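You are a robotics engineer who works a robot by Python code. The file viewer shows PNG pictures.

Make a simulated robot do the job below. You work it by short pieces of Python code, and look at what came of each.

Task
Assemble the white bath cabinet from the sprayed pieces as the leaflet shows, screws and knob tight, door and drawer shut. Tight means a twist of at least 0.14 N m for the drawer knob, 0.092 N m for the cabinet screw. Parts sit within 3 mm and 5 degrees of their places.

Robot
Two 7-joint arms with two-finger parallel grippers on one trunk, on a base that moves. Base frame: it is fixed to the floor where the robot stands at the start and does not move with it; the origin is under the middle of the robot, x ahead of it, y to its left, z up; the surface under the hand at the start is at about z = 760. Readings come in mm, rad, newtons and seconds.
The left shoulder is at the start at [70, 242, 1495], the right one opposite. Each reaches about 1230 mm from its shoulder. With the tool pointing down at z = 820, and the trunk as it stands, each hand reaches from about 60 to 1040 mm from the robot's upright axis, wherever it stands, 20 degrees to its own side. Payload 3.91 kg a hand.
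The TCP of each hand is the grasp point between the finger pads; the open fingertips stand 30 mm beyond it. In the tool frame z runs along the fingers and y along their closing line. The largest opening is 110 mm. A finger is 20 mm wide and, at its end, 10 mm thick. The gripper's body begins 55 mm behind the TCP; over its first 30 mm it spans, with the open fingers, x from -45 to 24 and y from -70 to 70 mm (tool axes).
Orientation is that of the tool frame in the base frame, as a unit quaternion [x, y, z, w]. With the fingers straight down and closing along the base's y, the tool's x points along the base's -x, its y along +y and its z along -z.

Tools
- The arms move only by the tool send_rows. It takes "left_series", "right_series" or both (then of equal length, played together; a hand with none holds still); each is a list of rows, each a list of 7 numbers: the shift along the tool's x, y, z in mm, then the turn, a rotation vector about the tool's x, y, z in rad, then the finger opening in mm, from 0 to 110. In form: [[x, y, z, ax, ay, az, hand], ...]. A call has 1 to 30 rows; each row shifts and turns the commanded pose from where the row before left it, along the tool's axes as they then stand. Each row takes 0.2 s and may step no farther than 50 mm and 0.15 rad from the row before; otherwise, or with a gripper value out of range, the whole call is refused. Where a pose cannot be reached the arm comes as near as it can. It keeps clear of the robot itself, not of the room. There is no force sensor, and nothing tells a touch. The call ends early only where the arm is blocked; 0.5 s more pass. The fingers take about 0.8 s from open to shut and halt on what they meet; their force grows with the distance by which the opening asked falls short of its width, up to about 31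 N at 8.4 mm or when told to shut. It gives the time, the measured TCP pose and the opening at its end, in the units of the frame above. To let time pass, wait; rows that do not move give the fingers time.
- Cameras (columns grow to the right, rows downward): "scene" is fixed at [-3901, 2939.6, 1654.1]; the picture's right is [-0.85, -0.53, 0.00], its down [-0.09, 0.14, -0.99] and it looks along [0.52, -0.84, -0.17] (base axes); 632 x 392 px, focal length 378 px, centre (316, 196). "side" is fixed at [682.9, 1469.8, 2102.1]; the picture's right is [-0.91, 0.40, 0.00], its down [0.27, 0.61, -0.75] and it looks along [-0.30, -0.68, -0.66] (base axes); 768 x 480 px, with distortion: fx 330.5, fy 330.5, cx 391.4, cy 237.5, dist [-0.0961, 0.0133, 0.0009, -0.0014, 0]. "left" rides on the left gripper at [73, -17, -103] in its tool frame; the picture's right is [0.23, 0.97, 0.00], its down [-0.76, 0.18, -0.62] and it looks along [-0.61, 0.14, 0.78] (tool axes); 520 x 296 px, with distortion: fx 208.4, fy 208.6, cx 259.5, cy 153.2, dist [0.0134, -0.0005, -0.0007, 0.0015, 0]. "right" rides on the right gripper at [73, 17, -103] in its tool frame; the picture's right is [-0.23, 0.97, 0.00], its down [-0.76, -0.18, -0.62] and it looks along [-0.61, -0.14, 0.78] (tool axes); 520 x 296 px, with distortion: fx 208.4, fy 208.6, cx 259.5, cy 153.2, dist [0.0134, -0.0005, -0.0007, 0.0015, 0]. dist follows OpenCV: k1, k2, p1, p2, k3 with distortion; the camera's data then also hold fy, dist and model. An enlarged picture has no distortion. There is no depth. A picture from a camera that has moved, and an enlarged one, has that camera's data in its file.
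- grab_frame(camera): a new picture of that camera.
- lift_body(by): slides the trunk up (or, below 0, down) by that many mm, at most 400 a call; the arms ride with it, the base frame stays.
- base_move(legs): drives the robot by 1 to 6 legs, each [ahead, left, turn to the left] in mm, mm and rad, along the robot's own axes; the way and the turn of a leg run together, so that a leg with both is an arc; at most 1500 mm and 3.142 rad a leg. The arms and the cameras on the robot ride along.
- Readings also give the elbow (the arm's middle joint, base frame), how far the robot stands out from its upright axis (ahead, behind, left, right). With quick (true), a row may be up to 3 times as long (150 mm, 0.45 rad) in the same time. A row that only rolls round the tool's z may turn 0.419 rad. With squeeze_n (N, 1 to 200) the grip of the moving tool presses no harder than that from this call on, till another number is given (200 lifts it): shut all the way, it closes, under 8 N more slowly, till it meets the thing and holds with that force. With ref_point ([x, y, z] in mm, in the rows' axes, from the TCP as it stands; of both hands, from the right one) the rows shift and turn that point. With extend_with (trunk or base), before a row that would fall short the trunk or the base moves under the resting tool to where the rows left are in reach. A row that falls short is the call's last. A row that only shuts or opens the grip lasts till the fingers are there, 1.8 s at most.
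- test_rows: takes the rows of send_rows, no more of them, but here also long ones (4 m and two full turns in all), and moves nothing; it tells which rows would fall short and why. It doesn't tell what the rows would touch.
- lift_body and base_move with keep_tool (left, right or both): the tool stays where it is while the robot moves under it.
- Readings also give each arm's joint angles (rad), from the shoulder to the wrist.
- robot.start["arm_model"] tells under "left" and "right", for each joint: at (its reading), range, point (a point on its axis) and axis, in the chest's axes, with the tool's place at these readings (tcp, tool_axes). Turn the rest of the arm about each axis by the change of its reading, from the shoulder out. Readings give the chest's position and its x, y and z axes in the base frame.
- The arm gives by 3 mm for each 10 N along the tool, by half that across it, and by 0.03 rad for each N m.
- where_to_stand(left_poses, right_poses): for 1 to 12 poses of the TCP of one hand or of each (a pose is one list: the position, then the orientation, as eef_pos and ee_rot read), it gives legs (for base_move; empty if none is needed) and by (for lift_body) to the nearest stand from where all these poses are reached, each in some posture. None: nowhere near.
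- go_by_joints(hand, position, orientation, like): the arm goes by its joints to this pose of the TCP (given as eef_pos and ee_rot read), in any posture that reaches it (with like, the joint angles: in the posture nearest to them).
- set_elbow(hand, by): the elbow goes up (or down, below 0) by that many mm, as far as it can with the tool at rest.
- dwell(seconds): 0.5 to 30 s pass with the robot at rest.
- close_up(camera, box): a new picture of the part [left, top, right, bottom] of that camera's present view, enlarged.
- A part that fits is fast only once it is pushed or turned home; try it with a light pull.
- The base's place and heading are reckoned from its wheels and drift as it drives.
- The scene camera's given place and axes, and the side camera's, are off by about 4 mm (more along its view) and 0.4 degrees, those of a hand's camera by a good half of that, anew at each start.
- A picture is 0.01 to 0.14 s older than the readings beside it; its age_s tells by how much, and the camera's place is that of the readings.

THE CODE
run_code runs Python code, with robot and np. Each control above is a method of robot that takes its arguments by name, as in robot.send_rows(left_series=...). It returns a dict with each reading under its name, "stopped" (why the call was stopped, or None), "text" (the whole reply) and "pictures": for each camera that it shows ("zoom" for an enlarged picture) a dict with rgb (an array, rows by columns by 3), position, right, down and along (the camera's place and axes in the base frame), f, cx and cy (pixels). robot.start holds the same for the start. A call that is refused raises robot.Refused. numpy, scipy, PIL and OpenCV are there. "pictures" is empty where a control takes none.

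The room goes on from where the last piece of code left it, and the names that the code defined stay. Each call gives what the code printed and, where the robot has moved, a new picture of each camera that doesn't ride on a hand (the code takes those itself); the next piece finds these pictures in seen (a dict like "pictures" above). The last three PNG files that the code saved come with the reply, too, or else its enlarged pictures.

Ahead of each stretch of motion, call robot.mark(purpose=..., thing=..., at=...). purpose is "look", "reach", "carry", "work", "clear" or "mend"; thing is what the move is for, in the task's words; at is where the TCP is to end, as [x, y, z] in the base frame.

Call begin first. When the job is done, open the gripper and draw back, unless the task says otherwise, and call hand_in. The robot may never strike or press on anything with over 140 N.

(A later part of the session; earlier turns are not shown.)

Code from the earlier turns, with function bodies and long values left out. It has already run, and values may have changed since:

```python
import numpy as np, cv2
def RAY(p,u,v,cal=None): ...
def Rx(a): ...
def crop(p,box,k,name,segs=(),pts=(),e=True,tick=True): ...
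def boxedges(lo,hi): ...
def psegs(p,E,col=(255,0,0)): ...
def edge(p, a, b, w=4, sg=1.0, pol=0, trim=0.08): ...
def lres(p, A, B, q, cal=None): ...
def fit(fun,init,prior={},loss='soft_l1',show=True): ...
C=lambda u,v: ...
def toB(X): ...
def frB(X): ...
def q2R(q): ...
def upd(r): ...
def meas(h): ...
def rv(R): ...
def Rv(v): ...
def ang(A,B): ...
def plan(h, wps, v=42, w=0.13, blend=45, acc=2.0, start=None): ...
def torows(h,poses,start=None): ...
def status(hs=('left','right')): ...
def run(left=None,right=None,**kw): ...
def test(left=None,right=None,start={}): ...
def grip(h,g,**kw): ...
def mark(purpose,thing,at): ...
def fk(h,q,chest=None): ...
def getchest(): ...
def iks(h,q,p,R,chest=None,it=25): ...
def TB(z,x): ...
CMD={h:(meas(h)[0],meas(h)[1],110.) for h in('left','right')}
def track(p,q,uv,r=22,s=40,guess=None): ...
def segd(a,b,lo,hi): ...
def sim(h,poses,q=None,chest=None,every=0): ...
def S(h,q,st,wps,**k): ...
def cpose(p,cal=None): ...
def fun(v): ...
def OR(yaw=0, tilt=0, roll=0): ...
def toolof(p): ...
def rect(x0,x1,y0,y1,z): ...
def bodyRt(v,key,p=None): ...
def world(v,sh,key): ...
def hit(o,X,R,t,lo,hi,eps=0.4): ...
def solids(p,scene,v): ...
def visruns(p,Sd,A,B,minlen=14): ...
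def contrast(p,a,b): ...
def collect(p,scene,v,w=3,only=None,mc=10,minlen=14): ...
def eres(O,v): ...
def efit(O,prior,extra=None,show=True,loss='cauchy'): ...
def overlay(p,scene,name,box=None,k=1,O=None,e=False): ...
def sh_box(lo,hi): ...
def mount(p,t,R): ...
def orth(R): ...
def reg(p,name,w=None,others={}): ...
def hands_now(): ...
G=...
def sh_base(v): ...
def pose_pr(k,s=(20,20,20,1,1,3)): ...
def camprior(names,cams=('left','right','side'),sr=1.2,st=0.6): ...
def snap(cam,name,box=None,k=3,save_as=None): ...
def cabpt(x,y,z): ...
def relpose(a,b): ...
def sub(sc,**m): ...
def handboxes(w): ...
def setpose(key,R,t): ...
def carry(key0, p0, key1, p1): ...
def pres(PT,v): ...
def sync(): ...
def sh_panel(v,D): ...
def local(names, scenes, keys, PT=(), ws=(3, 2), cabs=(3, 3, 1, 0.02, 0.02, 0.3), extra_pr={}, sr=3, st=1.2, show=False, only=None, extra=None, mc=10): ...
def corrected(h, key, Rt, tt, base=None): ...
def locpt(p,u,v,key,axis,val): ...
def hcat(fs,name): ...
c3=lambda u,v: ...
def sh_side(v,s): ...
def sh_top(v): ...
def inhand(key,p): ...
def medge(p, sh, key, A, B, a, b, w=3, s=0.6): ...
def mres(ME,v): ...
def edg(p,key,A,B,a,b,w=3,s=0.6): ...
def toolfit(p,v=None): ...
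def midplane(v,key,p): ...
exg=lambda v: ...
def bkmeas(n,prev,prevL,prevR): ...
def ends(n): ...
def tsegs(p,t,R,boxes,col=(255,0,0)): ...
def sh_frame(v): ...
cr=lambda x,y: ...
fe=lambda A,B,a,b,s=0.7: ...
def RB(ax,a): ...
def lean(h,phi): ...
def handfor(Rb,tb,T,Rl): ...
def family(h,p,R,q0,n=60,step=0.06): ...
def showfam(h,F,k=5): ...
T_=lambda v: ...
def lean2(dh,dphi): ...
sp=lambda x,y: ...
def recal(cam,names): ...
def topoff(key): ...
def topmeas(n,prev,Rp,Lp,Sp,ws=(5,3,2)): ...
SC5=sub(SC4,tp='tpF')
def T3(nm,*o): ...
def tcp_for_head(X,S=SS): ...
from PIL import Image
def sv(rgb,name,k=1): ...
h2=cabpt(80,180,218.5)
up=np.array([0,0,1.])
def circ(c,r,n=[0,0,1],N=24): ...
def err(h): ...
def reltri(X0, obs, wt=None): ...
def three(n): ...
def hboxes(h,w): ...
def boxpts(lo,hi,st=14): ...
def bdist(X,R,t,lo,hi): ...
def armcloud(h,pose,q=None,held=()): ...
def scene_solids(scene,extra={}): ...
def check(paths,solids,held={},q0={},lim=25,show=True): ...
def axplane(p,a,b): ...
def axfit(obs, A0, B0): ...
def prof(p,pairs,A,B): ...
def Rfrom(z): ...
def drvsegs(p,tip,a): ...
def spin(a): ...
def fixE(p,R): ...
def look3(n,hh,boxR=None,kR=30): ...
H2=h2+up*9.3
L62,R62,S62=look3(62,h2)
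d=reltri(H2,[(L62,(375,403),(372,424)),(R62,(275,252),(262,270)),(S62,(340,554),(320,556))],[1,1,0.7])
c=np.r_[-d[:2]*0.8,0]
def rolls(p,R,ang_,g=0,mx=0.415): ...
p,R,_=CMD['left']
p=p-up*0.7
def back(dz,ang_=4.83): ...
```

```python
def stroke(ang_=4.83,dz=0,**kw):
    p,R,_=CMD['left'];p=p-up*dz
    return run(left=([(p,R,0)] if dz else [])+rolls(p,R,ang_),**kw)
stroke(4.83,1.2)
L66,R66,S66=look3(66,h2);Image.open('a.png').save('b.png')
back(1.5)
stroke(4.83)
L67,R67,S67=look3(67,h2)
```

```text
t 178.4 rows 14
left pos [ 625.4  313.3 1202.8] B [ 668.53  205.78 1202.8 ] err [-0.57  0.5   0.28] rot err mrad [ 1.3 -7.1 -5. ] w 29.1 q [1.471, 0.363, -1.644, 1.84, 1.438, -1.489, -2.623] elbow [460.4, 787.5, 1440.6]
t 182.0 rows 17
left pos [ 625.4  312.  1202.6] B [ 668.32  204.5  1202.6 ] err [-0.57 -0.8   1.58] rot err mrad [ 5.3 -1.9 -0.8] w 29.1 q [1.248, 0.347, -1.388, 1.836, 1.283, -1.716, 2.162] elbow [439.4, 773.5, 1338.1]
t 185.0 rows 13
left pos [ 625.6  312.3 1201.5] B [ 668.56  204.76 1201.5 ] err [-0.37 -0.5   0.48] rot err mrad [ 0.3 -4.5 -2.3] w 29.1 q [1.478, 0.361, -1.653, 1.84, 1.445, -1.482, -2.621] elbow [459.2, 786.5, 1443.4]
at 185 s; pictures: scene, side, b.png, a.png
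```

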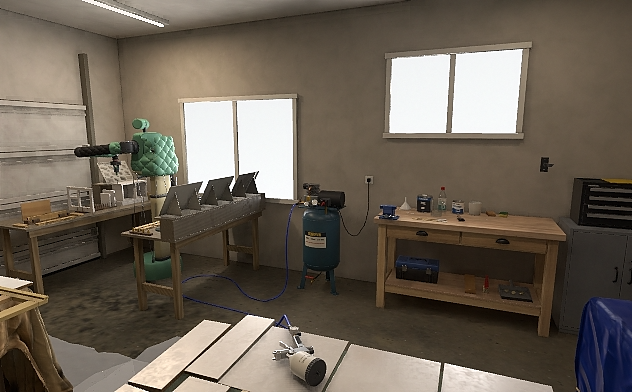

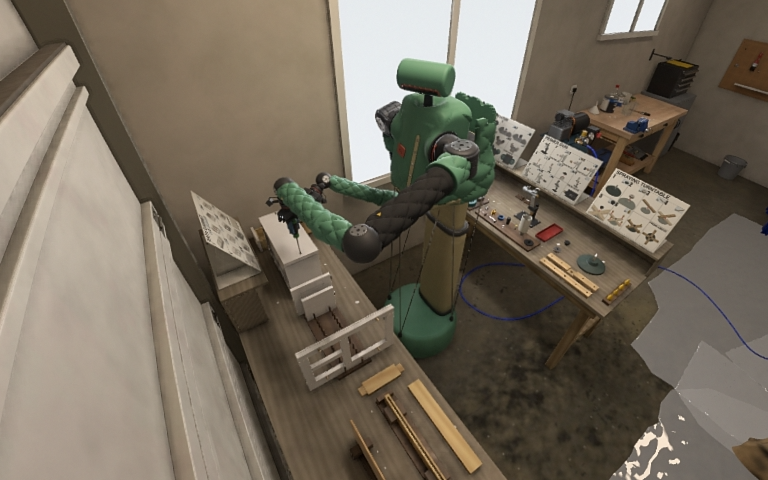

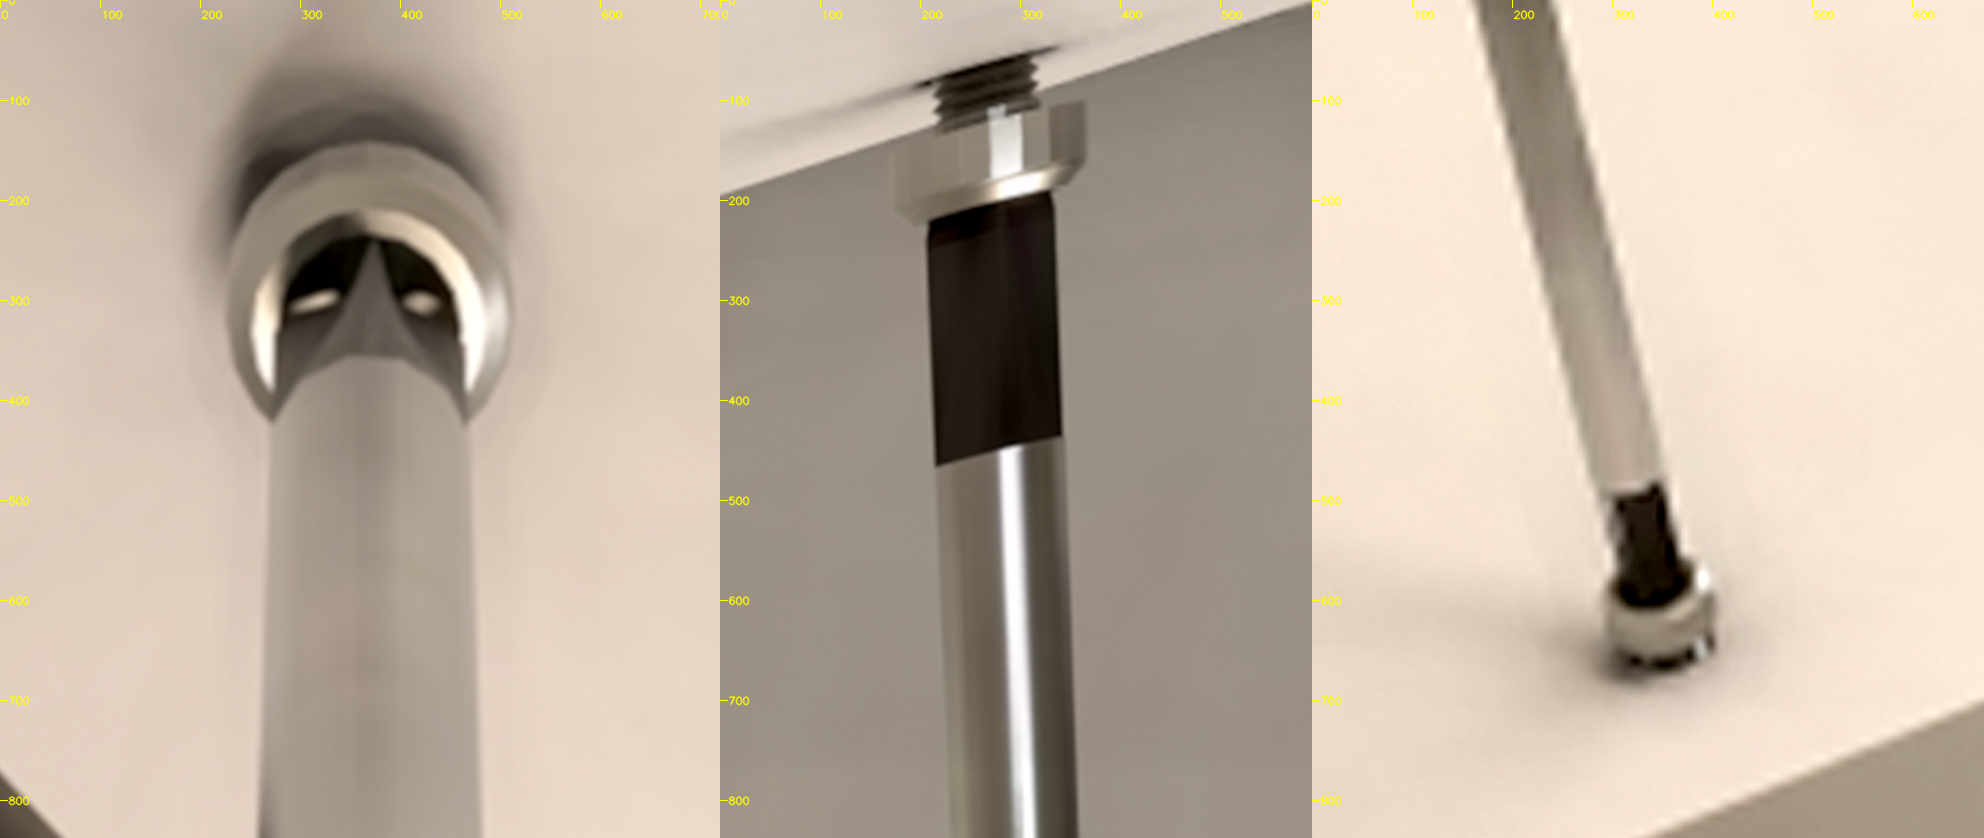

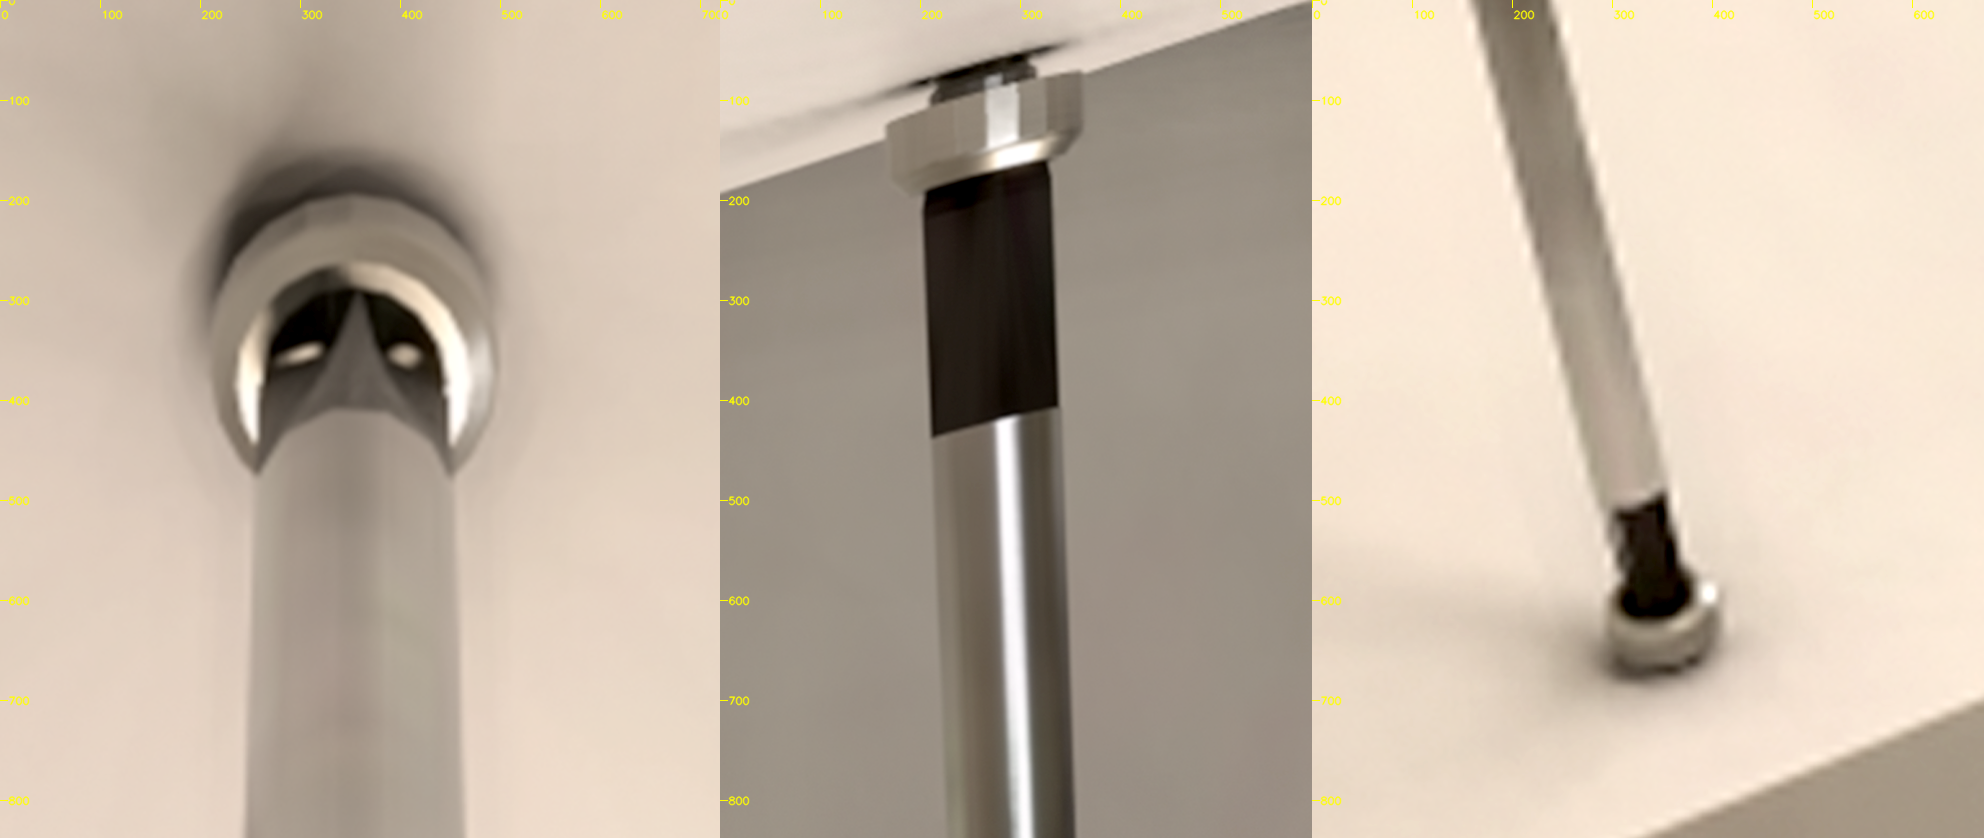

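```python
back(1.6)
stroke(4.83,squeeze_n=10)
L68,R68,S68=look3(68,h2)
Lh68=snap('left','Lh68',box=(210,40,310,190),k=6.33,save_as='b.png')
```

```text
t 188.6 rows 17
left pos [ 625.4  312.1 1201.5] B [ 668.33  204.6  1201.5 ] err [-0.57 -0.7   2.08] rot err mrad [ 4.4 -4.6  3.7] w 29.1 q [1.264, 0.351, -1.408, 1.836, 1.292, -1.695, 2.171] elbow [440.8, 777.5, 1345.5]
t 191.5 rows 13
left pos [ 625.8  313.1 1199.5] B [ 668.89  205.52 1199.5 ] err [-0.17  0.3   0.08] rot err mrad [ 3.4  2.9 -0.5] w 29.2 q [1.487, 0.358, -1.669, 1.831, 1.457, -1.471, -2.623] elbow [459.8, 783.5, 1449.1]
at 192 s; pictures: scene, side, a.png, b.png
```

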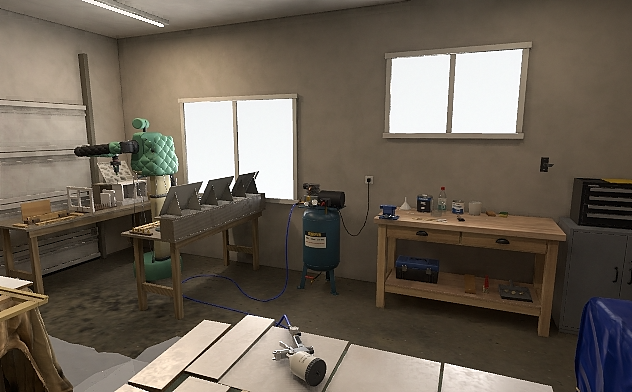

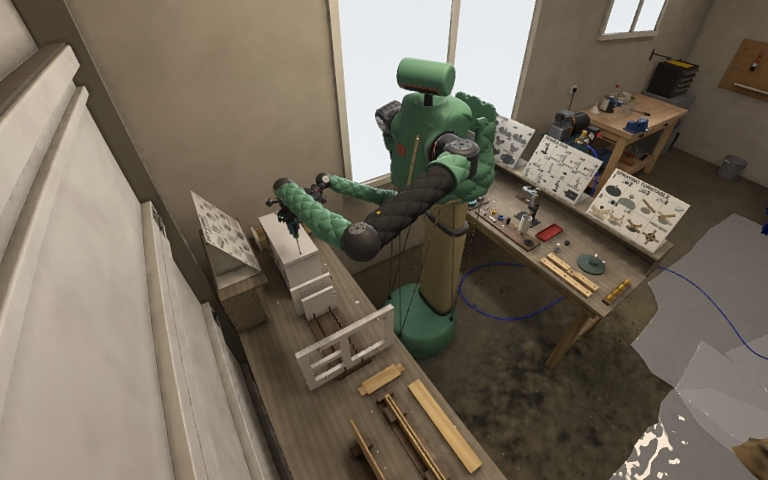

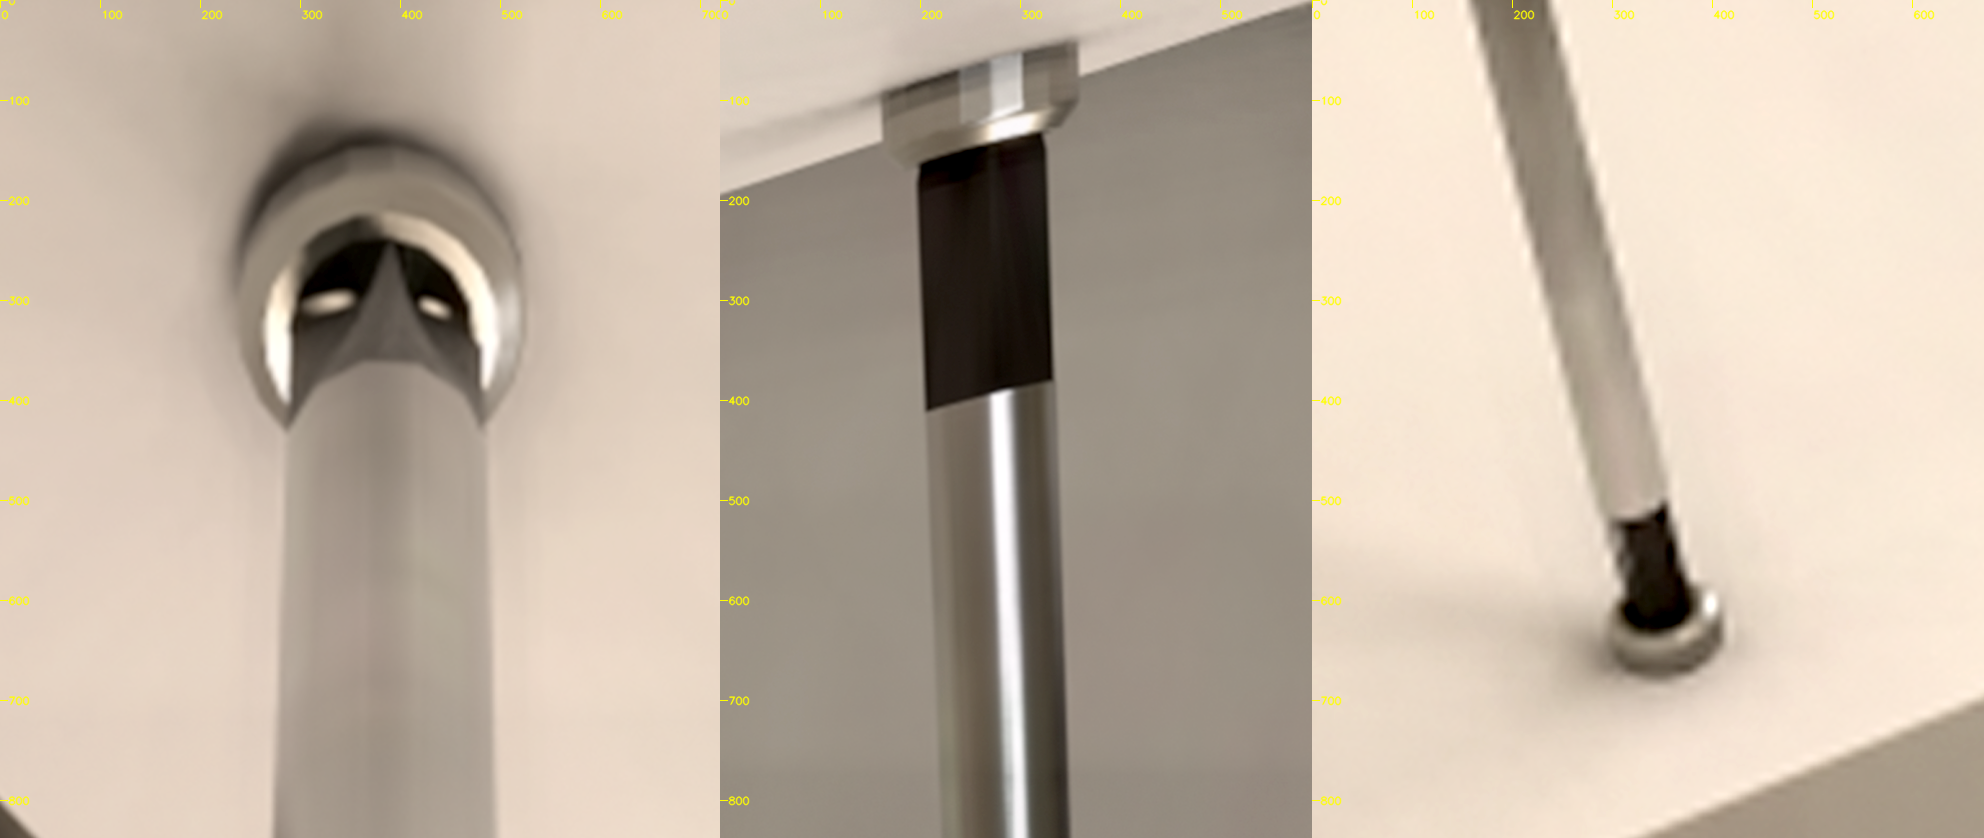

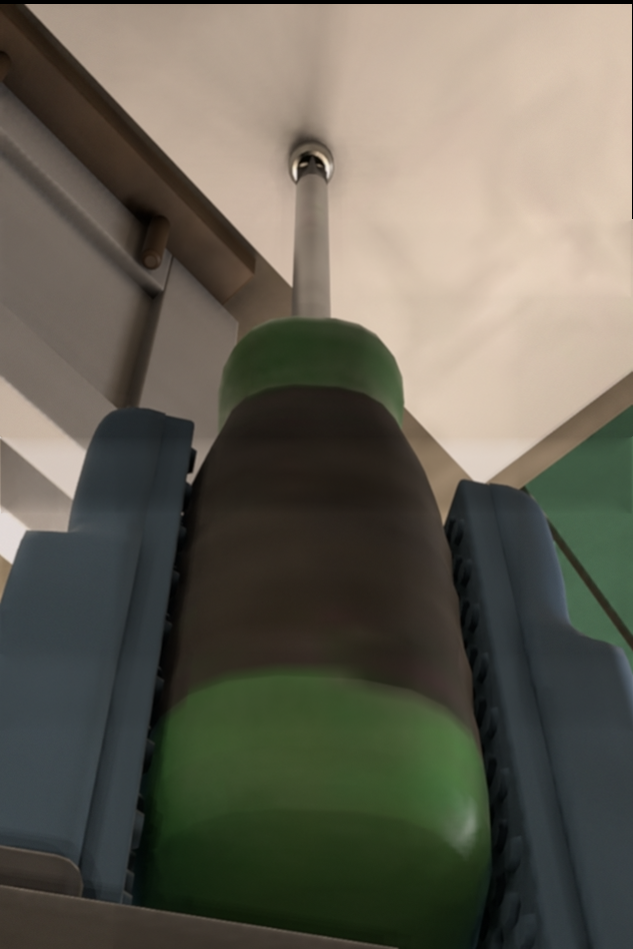

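```python
p,R,_=CMD['left'];p=p-up*1.0
run(left=[(p,R,0)]+[(p,R@Rv([0,0,a]),0) for a in (0.1,0.2,0.3)])
L69,R69,S69=look3(69,h2)
Lh69=snap('left','Lh69',box=(210,40,310,190),k=6.33)
Image.fromarray(np.hstack([Lh68['rgb'],Lh69['rgb']])).save('b.png')
```

```text
t 192.7 rows 4
left pos [ 625.9  313.2 1200.3] B [ 669.01  205.6  1200.3 ] err [-0.07  0.4   1.88] rot err mrad [ 4.1 -4.8  2.3] w 29.2 q [1.491, 0.358, -1.676, 1.836, 1.454, -1.466, -2.915] elbow [457.4, 783.1, 1453.3]
at 193 s; pictures: scene, side, a.png, b.png
```

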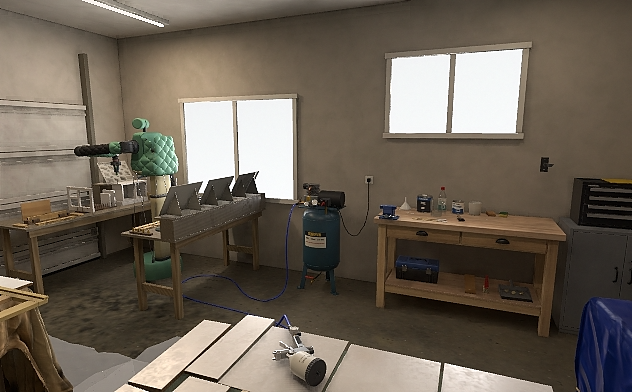

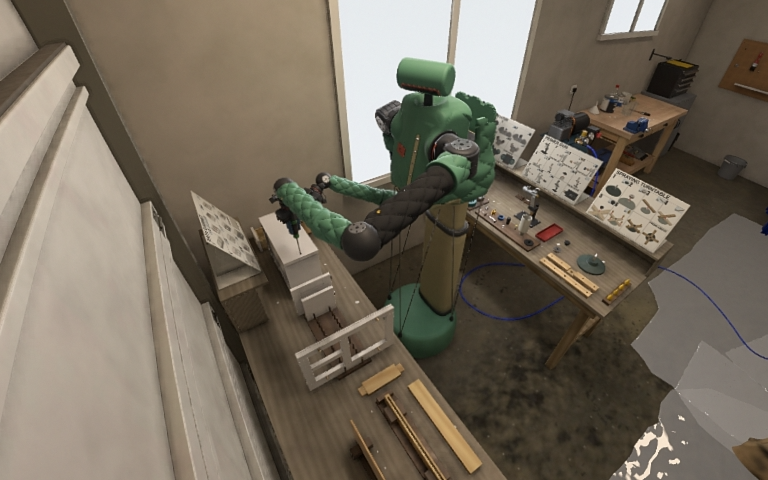

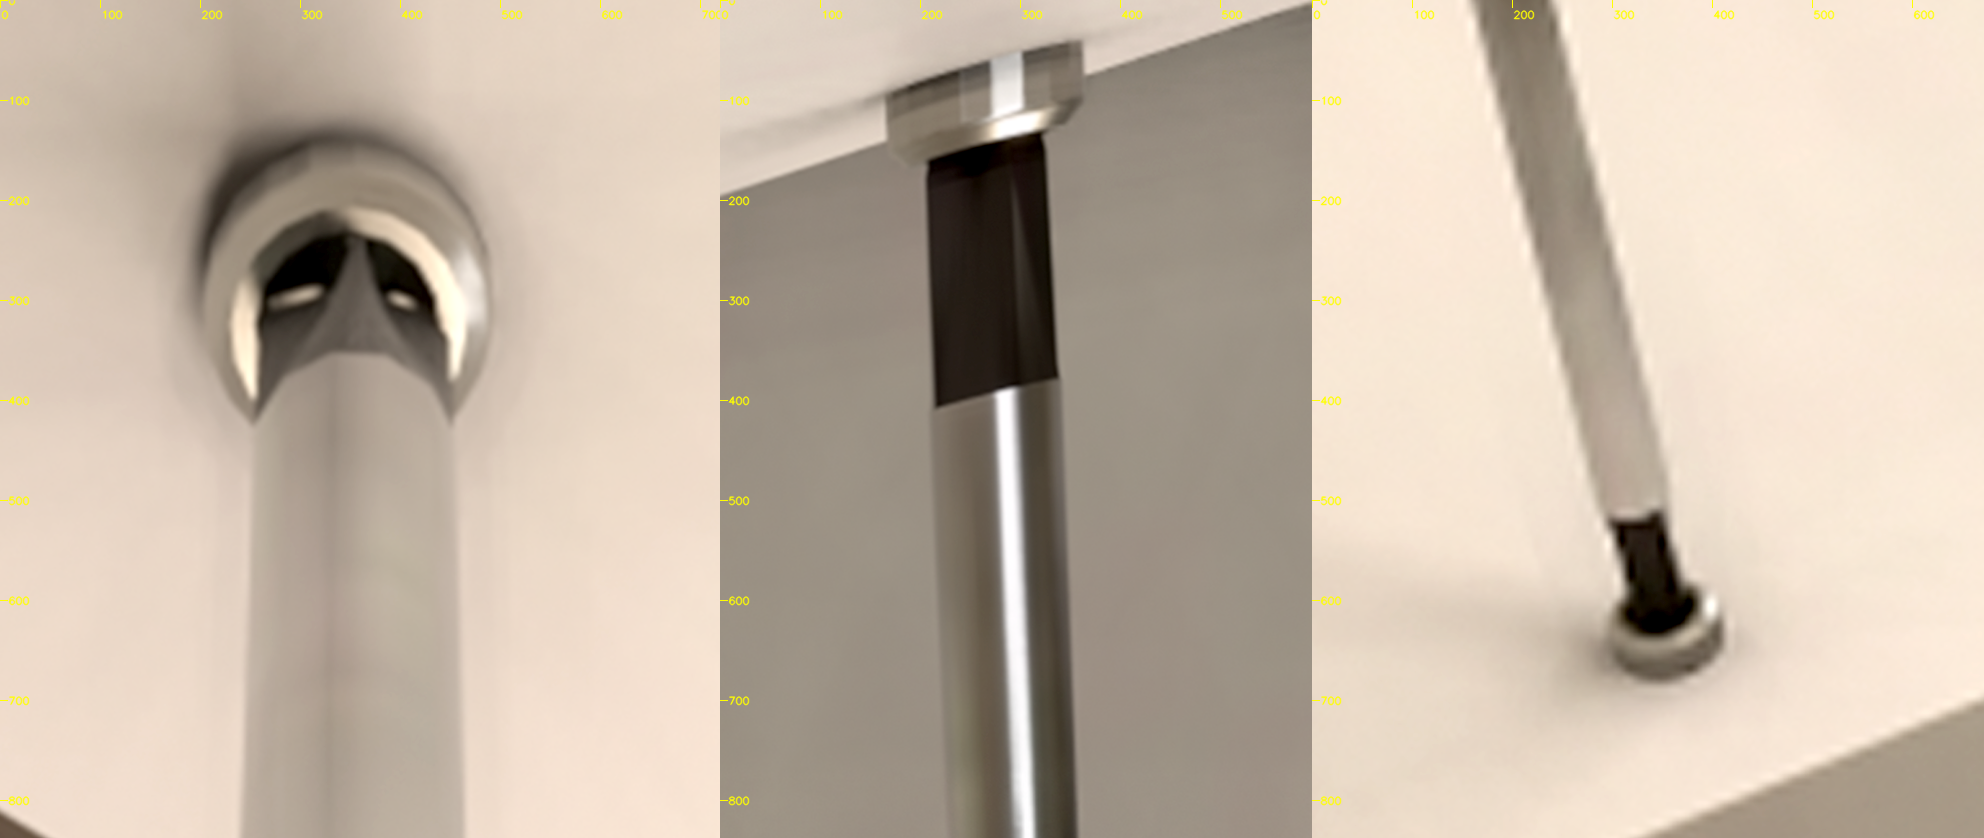

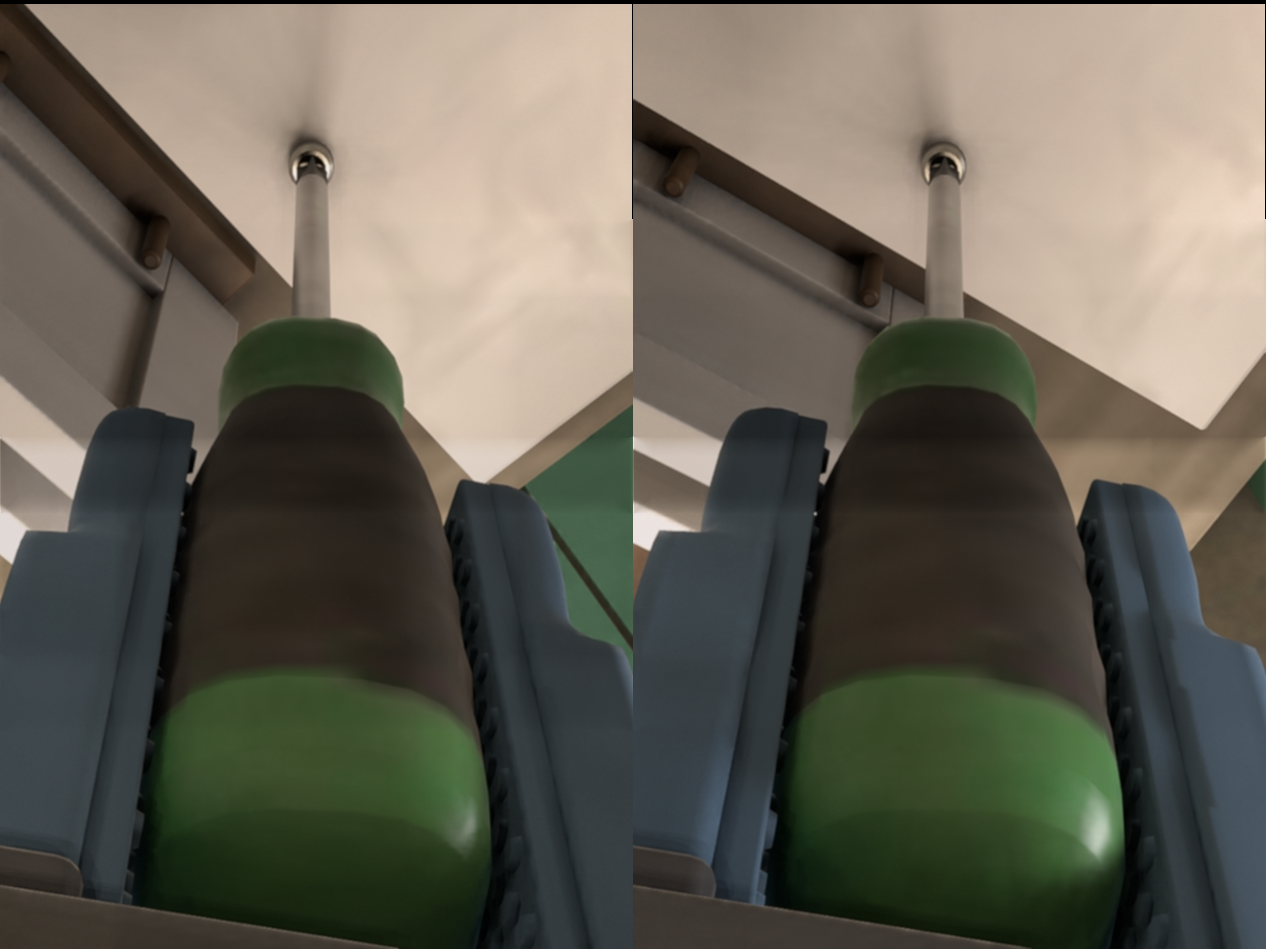

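```python
def back(dz,ang_=4.83,lift=5.5):
    p,R,_=CMD['left']
    a=[(p+up*lift/2,R,0),(p+up*lift,R,0)]+rolls(p+up*lift,R,-ang_);R2_=a[-1][1]
    a+=[(p+up*2,R2_,0),(p-up*dz,R2_,0)]
    return run(left=a)
back(0,1.69,6.5)
def slowturn(a,st=0.12):
    p,R,_=CMD['left'];n=int(np.ceil(a/st));return run(left=[(p,R@Rv([0,0,a*(i+1)/n]),0) for i in range(n)])
slowturn(0.6)
L70,R70,S70=look3(70,h2)
Lh70=snap('left','Lh70',box=(210,40,310,190),k=6.33)
Image.fromarray(np.hstack([Lh69['rgb'],Lh70['rgb']])).save('b.png')
```

```text
t 195.1 rows 10
left pos [ 627.   312.3 1199.2] B [ 669.95  204.53 1199.2 ] err [ 1.03 -0.5   0.78] rot err mrad [-1.2  3.8 -2.8] w 29.2 q [1.436, 0.361, -1.613, 1.831, 1.424, -1.515, -1.243] elbow [456.4, 782.6, 1425.3]
t 196.5 rows 5
left pos [ 626.5  312.8 1200.6] B [ 669.53  205.11 1200.6 ] err [0.53 0.   2.18] rot err mrad [0.  4.  2.6] w 29.2 q [1.459, 0.361, -1.639, 1.831, 1.438, -1.494, -1.834] elbow [456.3, 785.5, 1437.9]
at 196 s; pictures: scene, side, a.png, b.png
```

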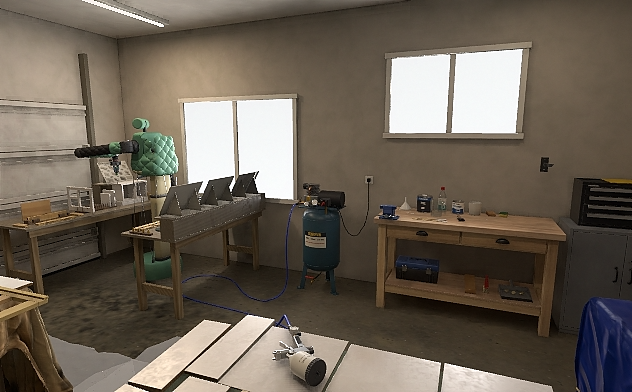

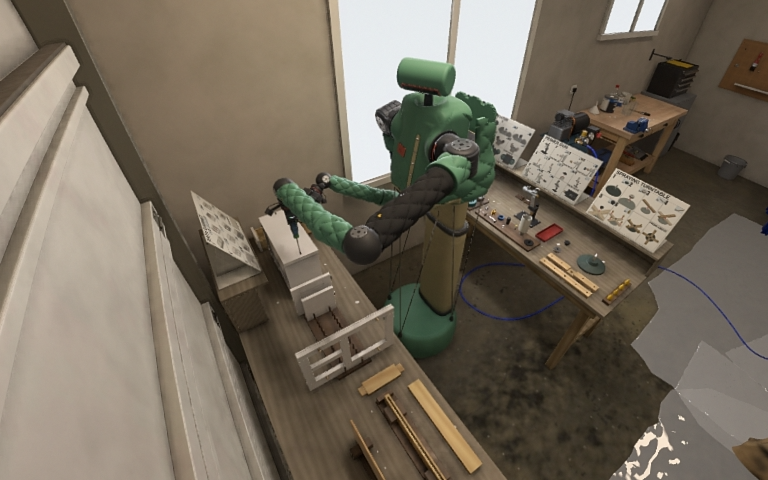

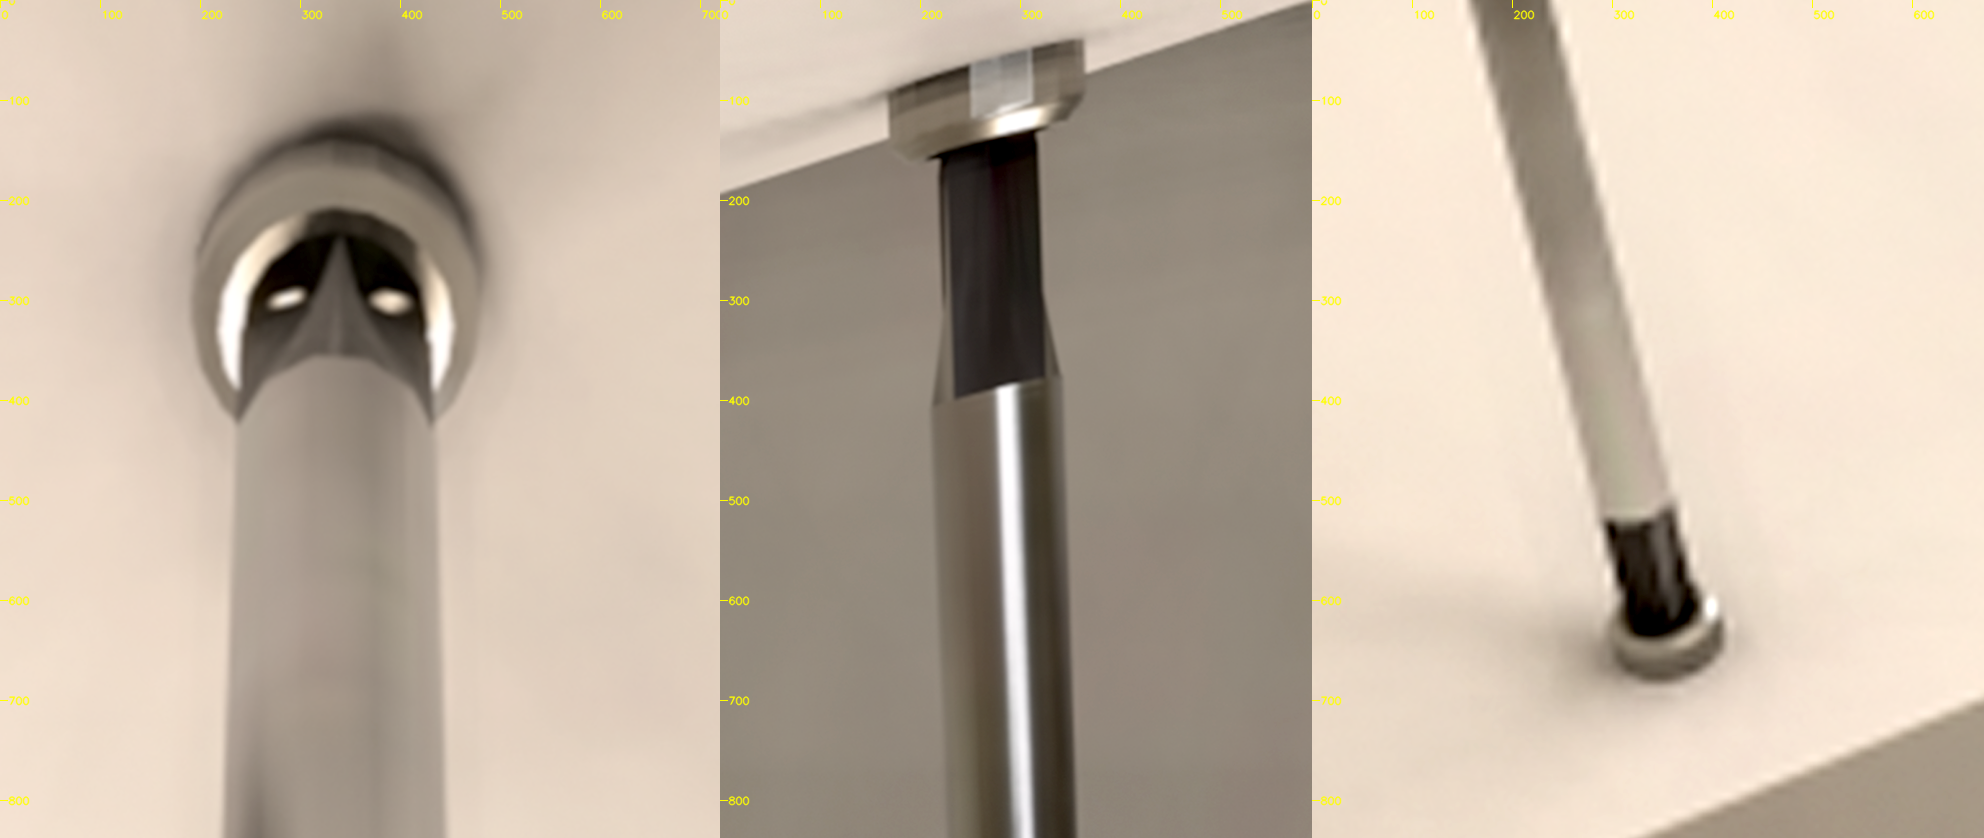

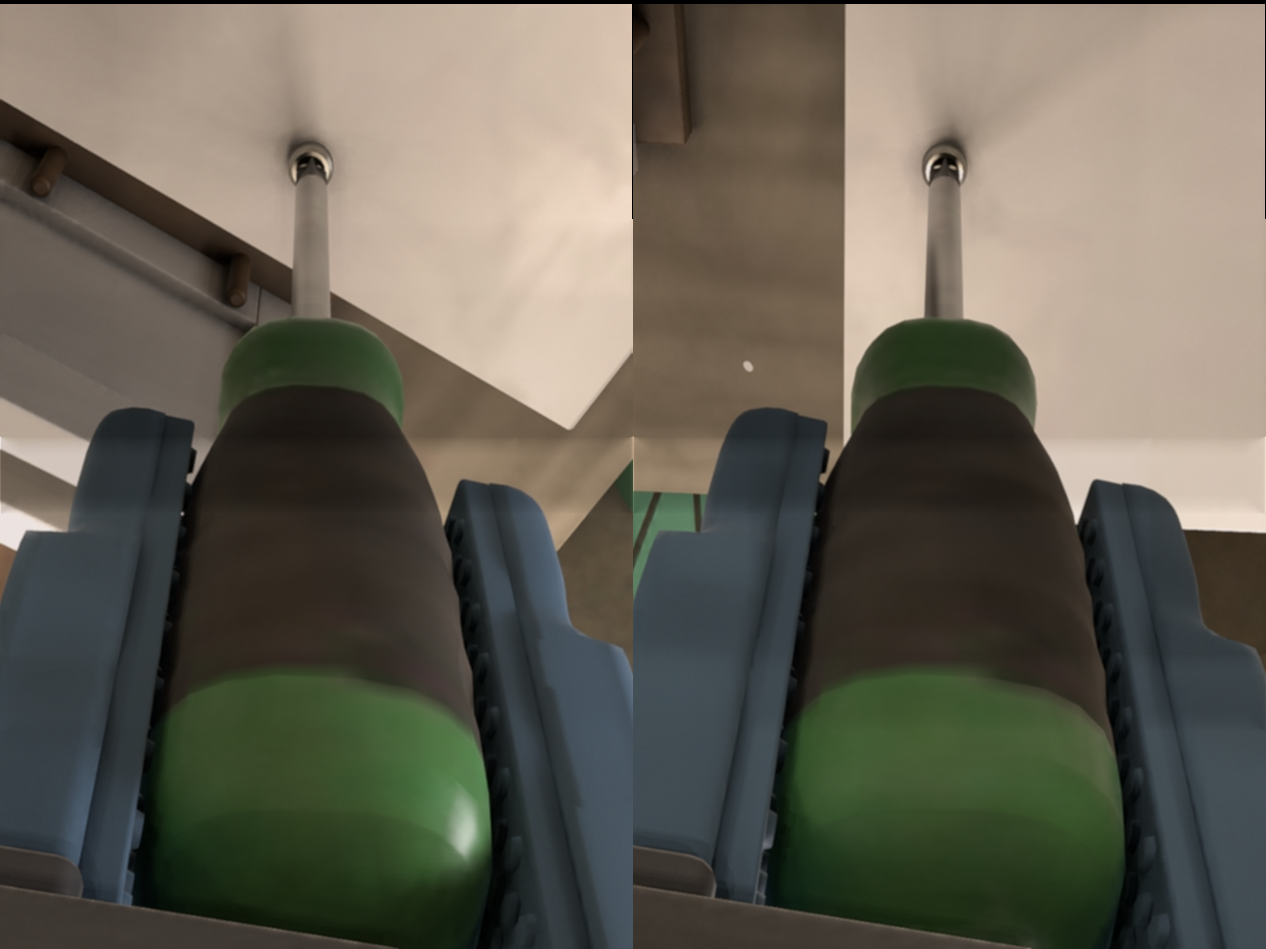

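```python
slowturn(0.5)
L71,R71,S71=look3(71,h2)
Lh71=snap('left','Lh71',box=(210,40,310,190),k=6.33)
Image.fromarray(np.hstack([Lh70['rgb'],Lh71['rgb']])).save('b.png')
```

```text
t 197.8 rows 5
left pos [ 626.8  312.7 1200.5] B [ 669.81  204.96 1200.5 ] err [ 0.83 -0.1   2.08] rot err mrad [1.  3.9 9.5] w 29.2 q [1.478, 0.36, -1.66, 1.831, 1.452, -1.477, -2.327] elbow [457.4, 781.8, 1445.7]
at 198 s; pictures: scene, side, a.png, b.png
```

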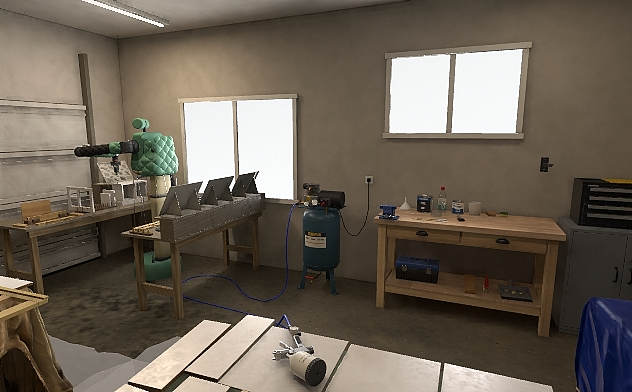

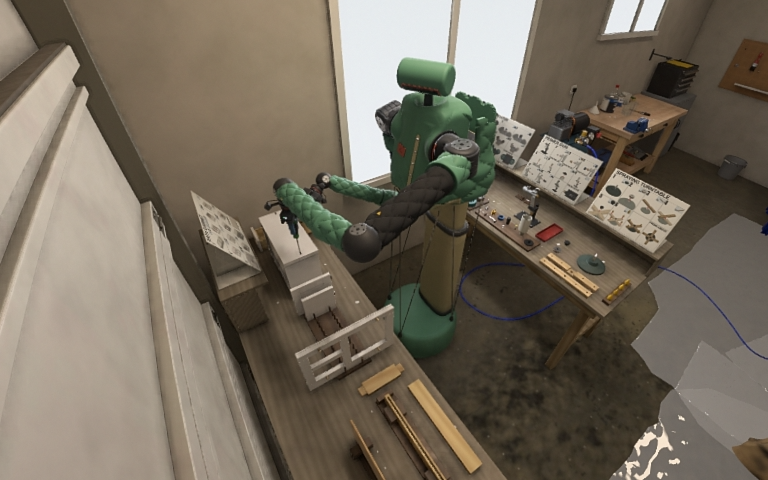

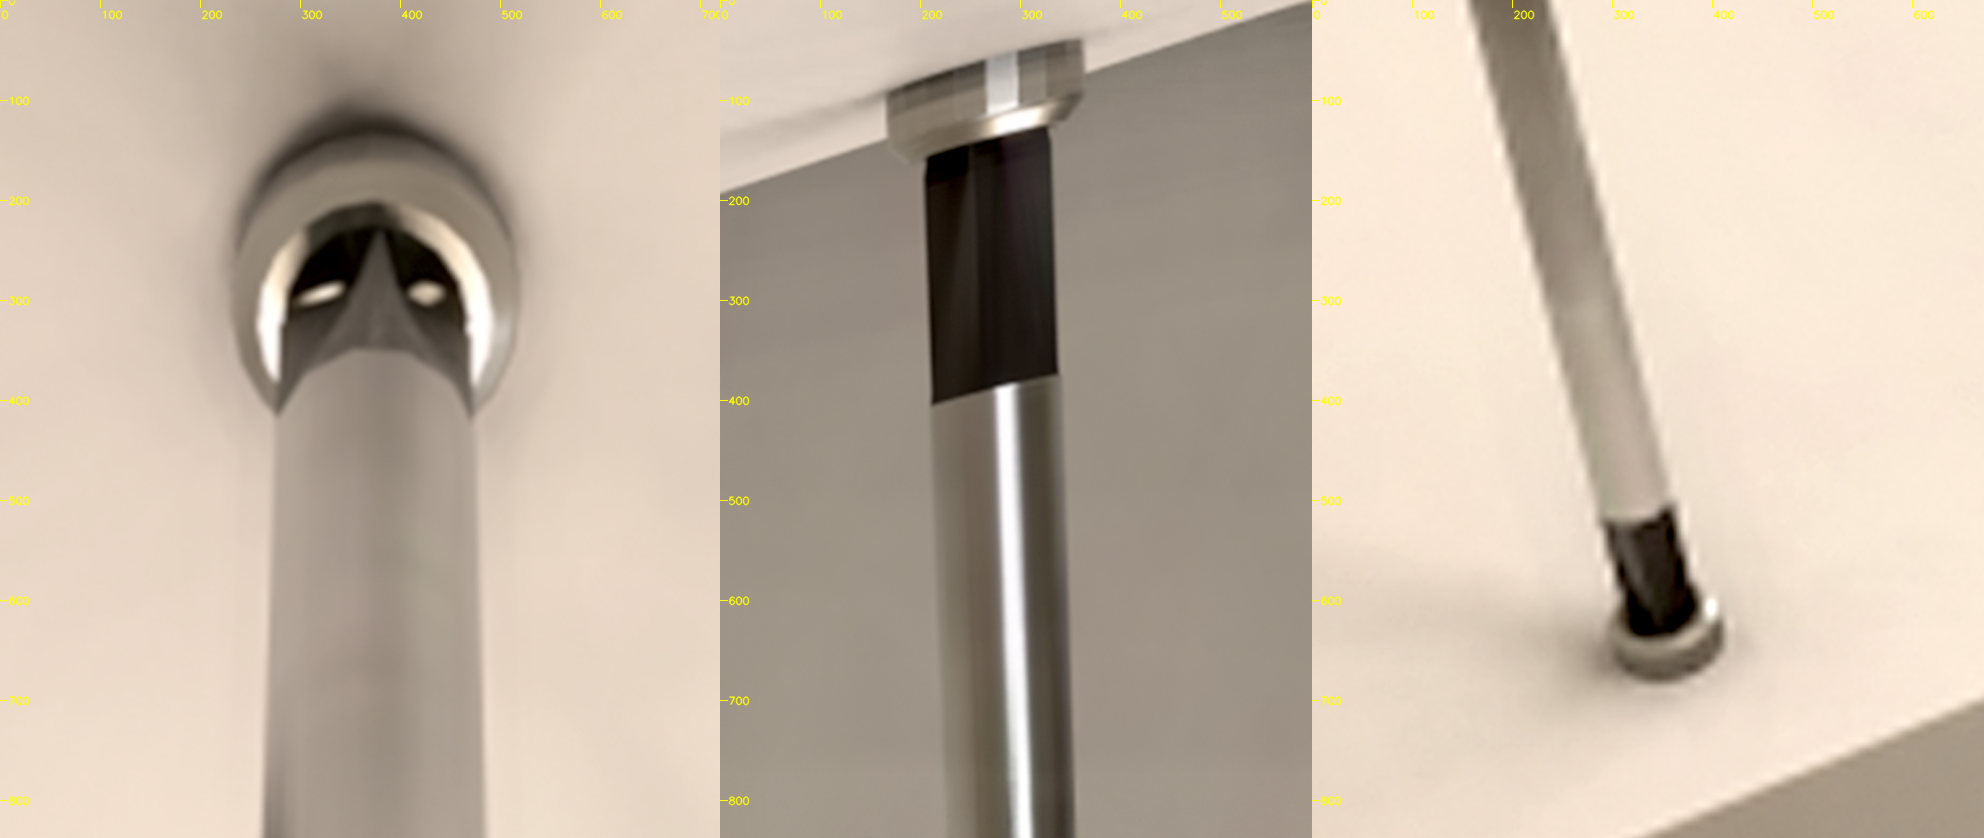

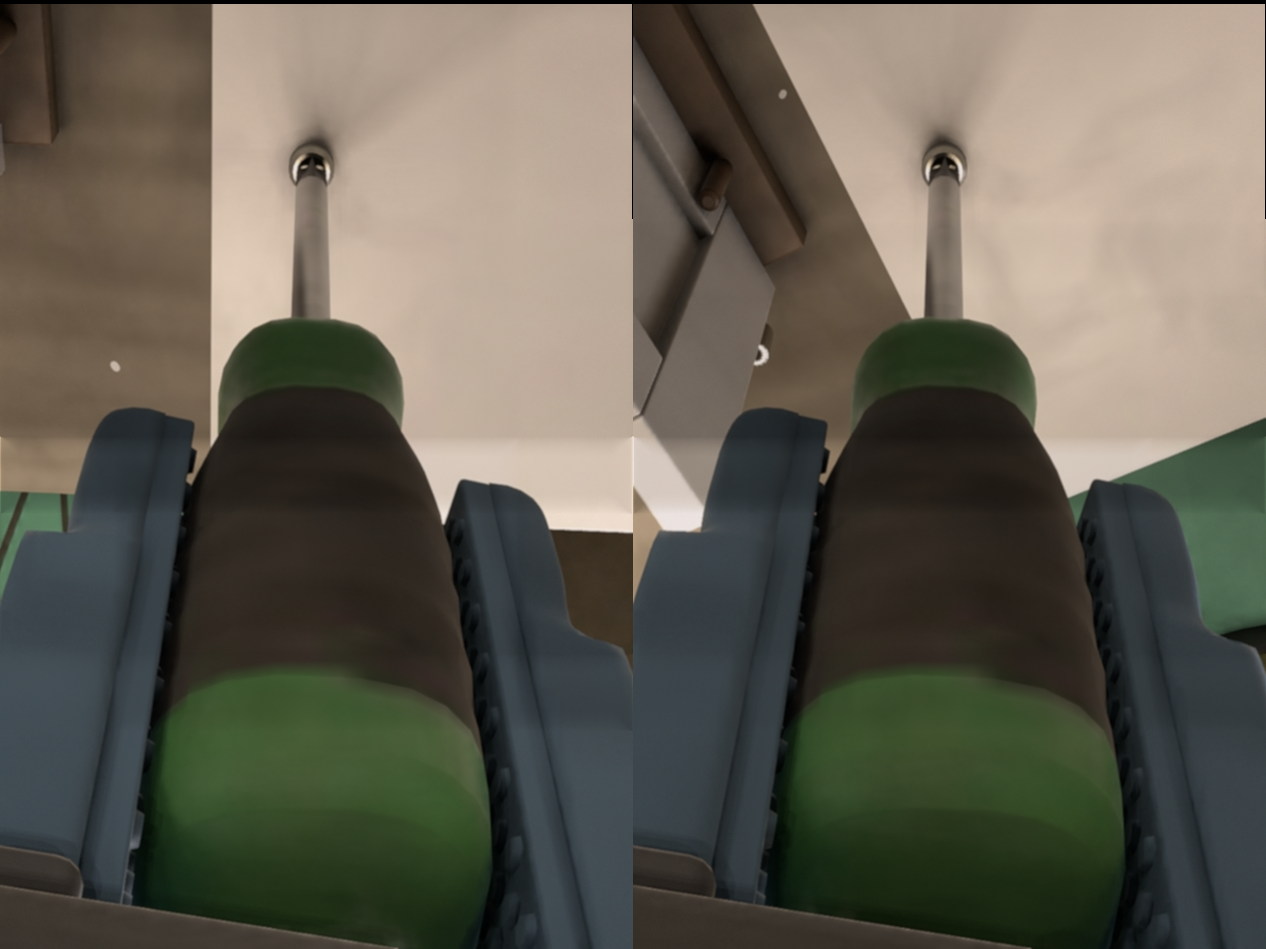

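```python
def edgedir(p,a,b,Rc,tc):
    # direction of a level edge, with the camera placed by the COMMANDED tool pose
    a2,b2,r=edge(p,a,b,4)
    t,R=toolof(p);out=[]
    for q in (a2,b2):
        o,dd=RAY(p,*q);o=tc+Rc@(R.T@(o-t));dd=Rc@(R.T@dd);out.append(o+dd*(1030.1-o[2])/dd[2])
    v=toB(out[1]-out[0]);return round((np.arctan2(v[1],v[0])*1e3+785.4)%1570.8-785.4,1),round(r,2),round(float(np.linalg.norm(v)))
pc,Rc,_=CMD['left']
for pp,da,eds in ((Lh68,0.29,[((10,15),(280,290)),((500,472),(625,378))]),(Lh69,0.59,[((10,106),(275,258)),((405,333),(555,421))]),(Lh70,-0.5,[((211,15),(211,420))]),(Lh71,0,[((124,15),(272,305))])):
    print(pp['id'],[edgedir(pp,a,b,Rc@Rv([0,0,da]),pc) for a,b in eds])
print(G['tpF'],G['cab'])
```

```text
Lh68 [(np.float64(20.7), 0.33, 60), (np.float64(3.7), 0.05, 29)]
Lh69 [(np.float64(0.7), 0.06, 49), (np.float64(1.5), 0.03, 34)]
Lh70 [(np.float64(1.0), 0.06, 69)]
Lh71 [(np.float64(-4.8), 0.06, 51)]
[  0.14   0.08 200.67   0.02  -0.05  -0.09] [591.51  23.69 811.63   0.01  -0.01   0.2 ]
at 198 s; pictures: none, as the robot has not moved
```

```python
slowturn(0.2,0.1)
L72,R72,S72=look3(72,h2)
Lh72=snap('left','Lh72',box=(210,40,310,190),k=6.33)
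Image.fromarray(np.hstack([Lh71['rgb'],Lh72['rgb']])).save('b.png')
def windup(p):
    pc,Rc,_=CMD['left'];out=[]
    Sd=solids(p,SC5,G);t,R=toolof(p);Sd.append((R,t,[-20,-20,-45],[20,20,72]));Sd.append((R,t,[-5,-5,70],[5,5,175]))
    for A,B in rect(0,G['W']*0+169,-200,200,218.5):
        A=cabpt(*A);B=cabpt(*B)
        for a,b in visruns(p,[s for s in Sd if s[0] is R or s[1] is t or np.allclose(s[1],t)],A,B,120): out.append(edgedir(p,a,b,Rc,pc)) 
    return out
print(windup(Lh72))
```

```text
t 198.7 rows 2
left pos [ 626.9  313.2 1200.5] B [ 670.    205.44 1200.5 ] err [0.93 0.4  2.08] rot err mrad [-1.2  2.6  5.7] w 29.2 q [1.48, 0.361, -1.663, 1.833, 1.452, -1.47, -2.527] elbow [458.3, 785.2, 1448.0]
[(np.float64(-2.5), 0.02, 34)]
at 199 s; pictures: scene, side, a.png, b.png
```

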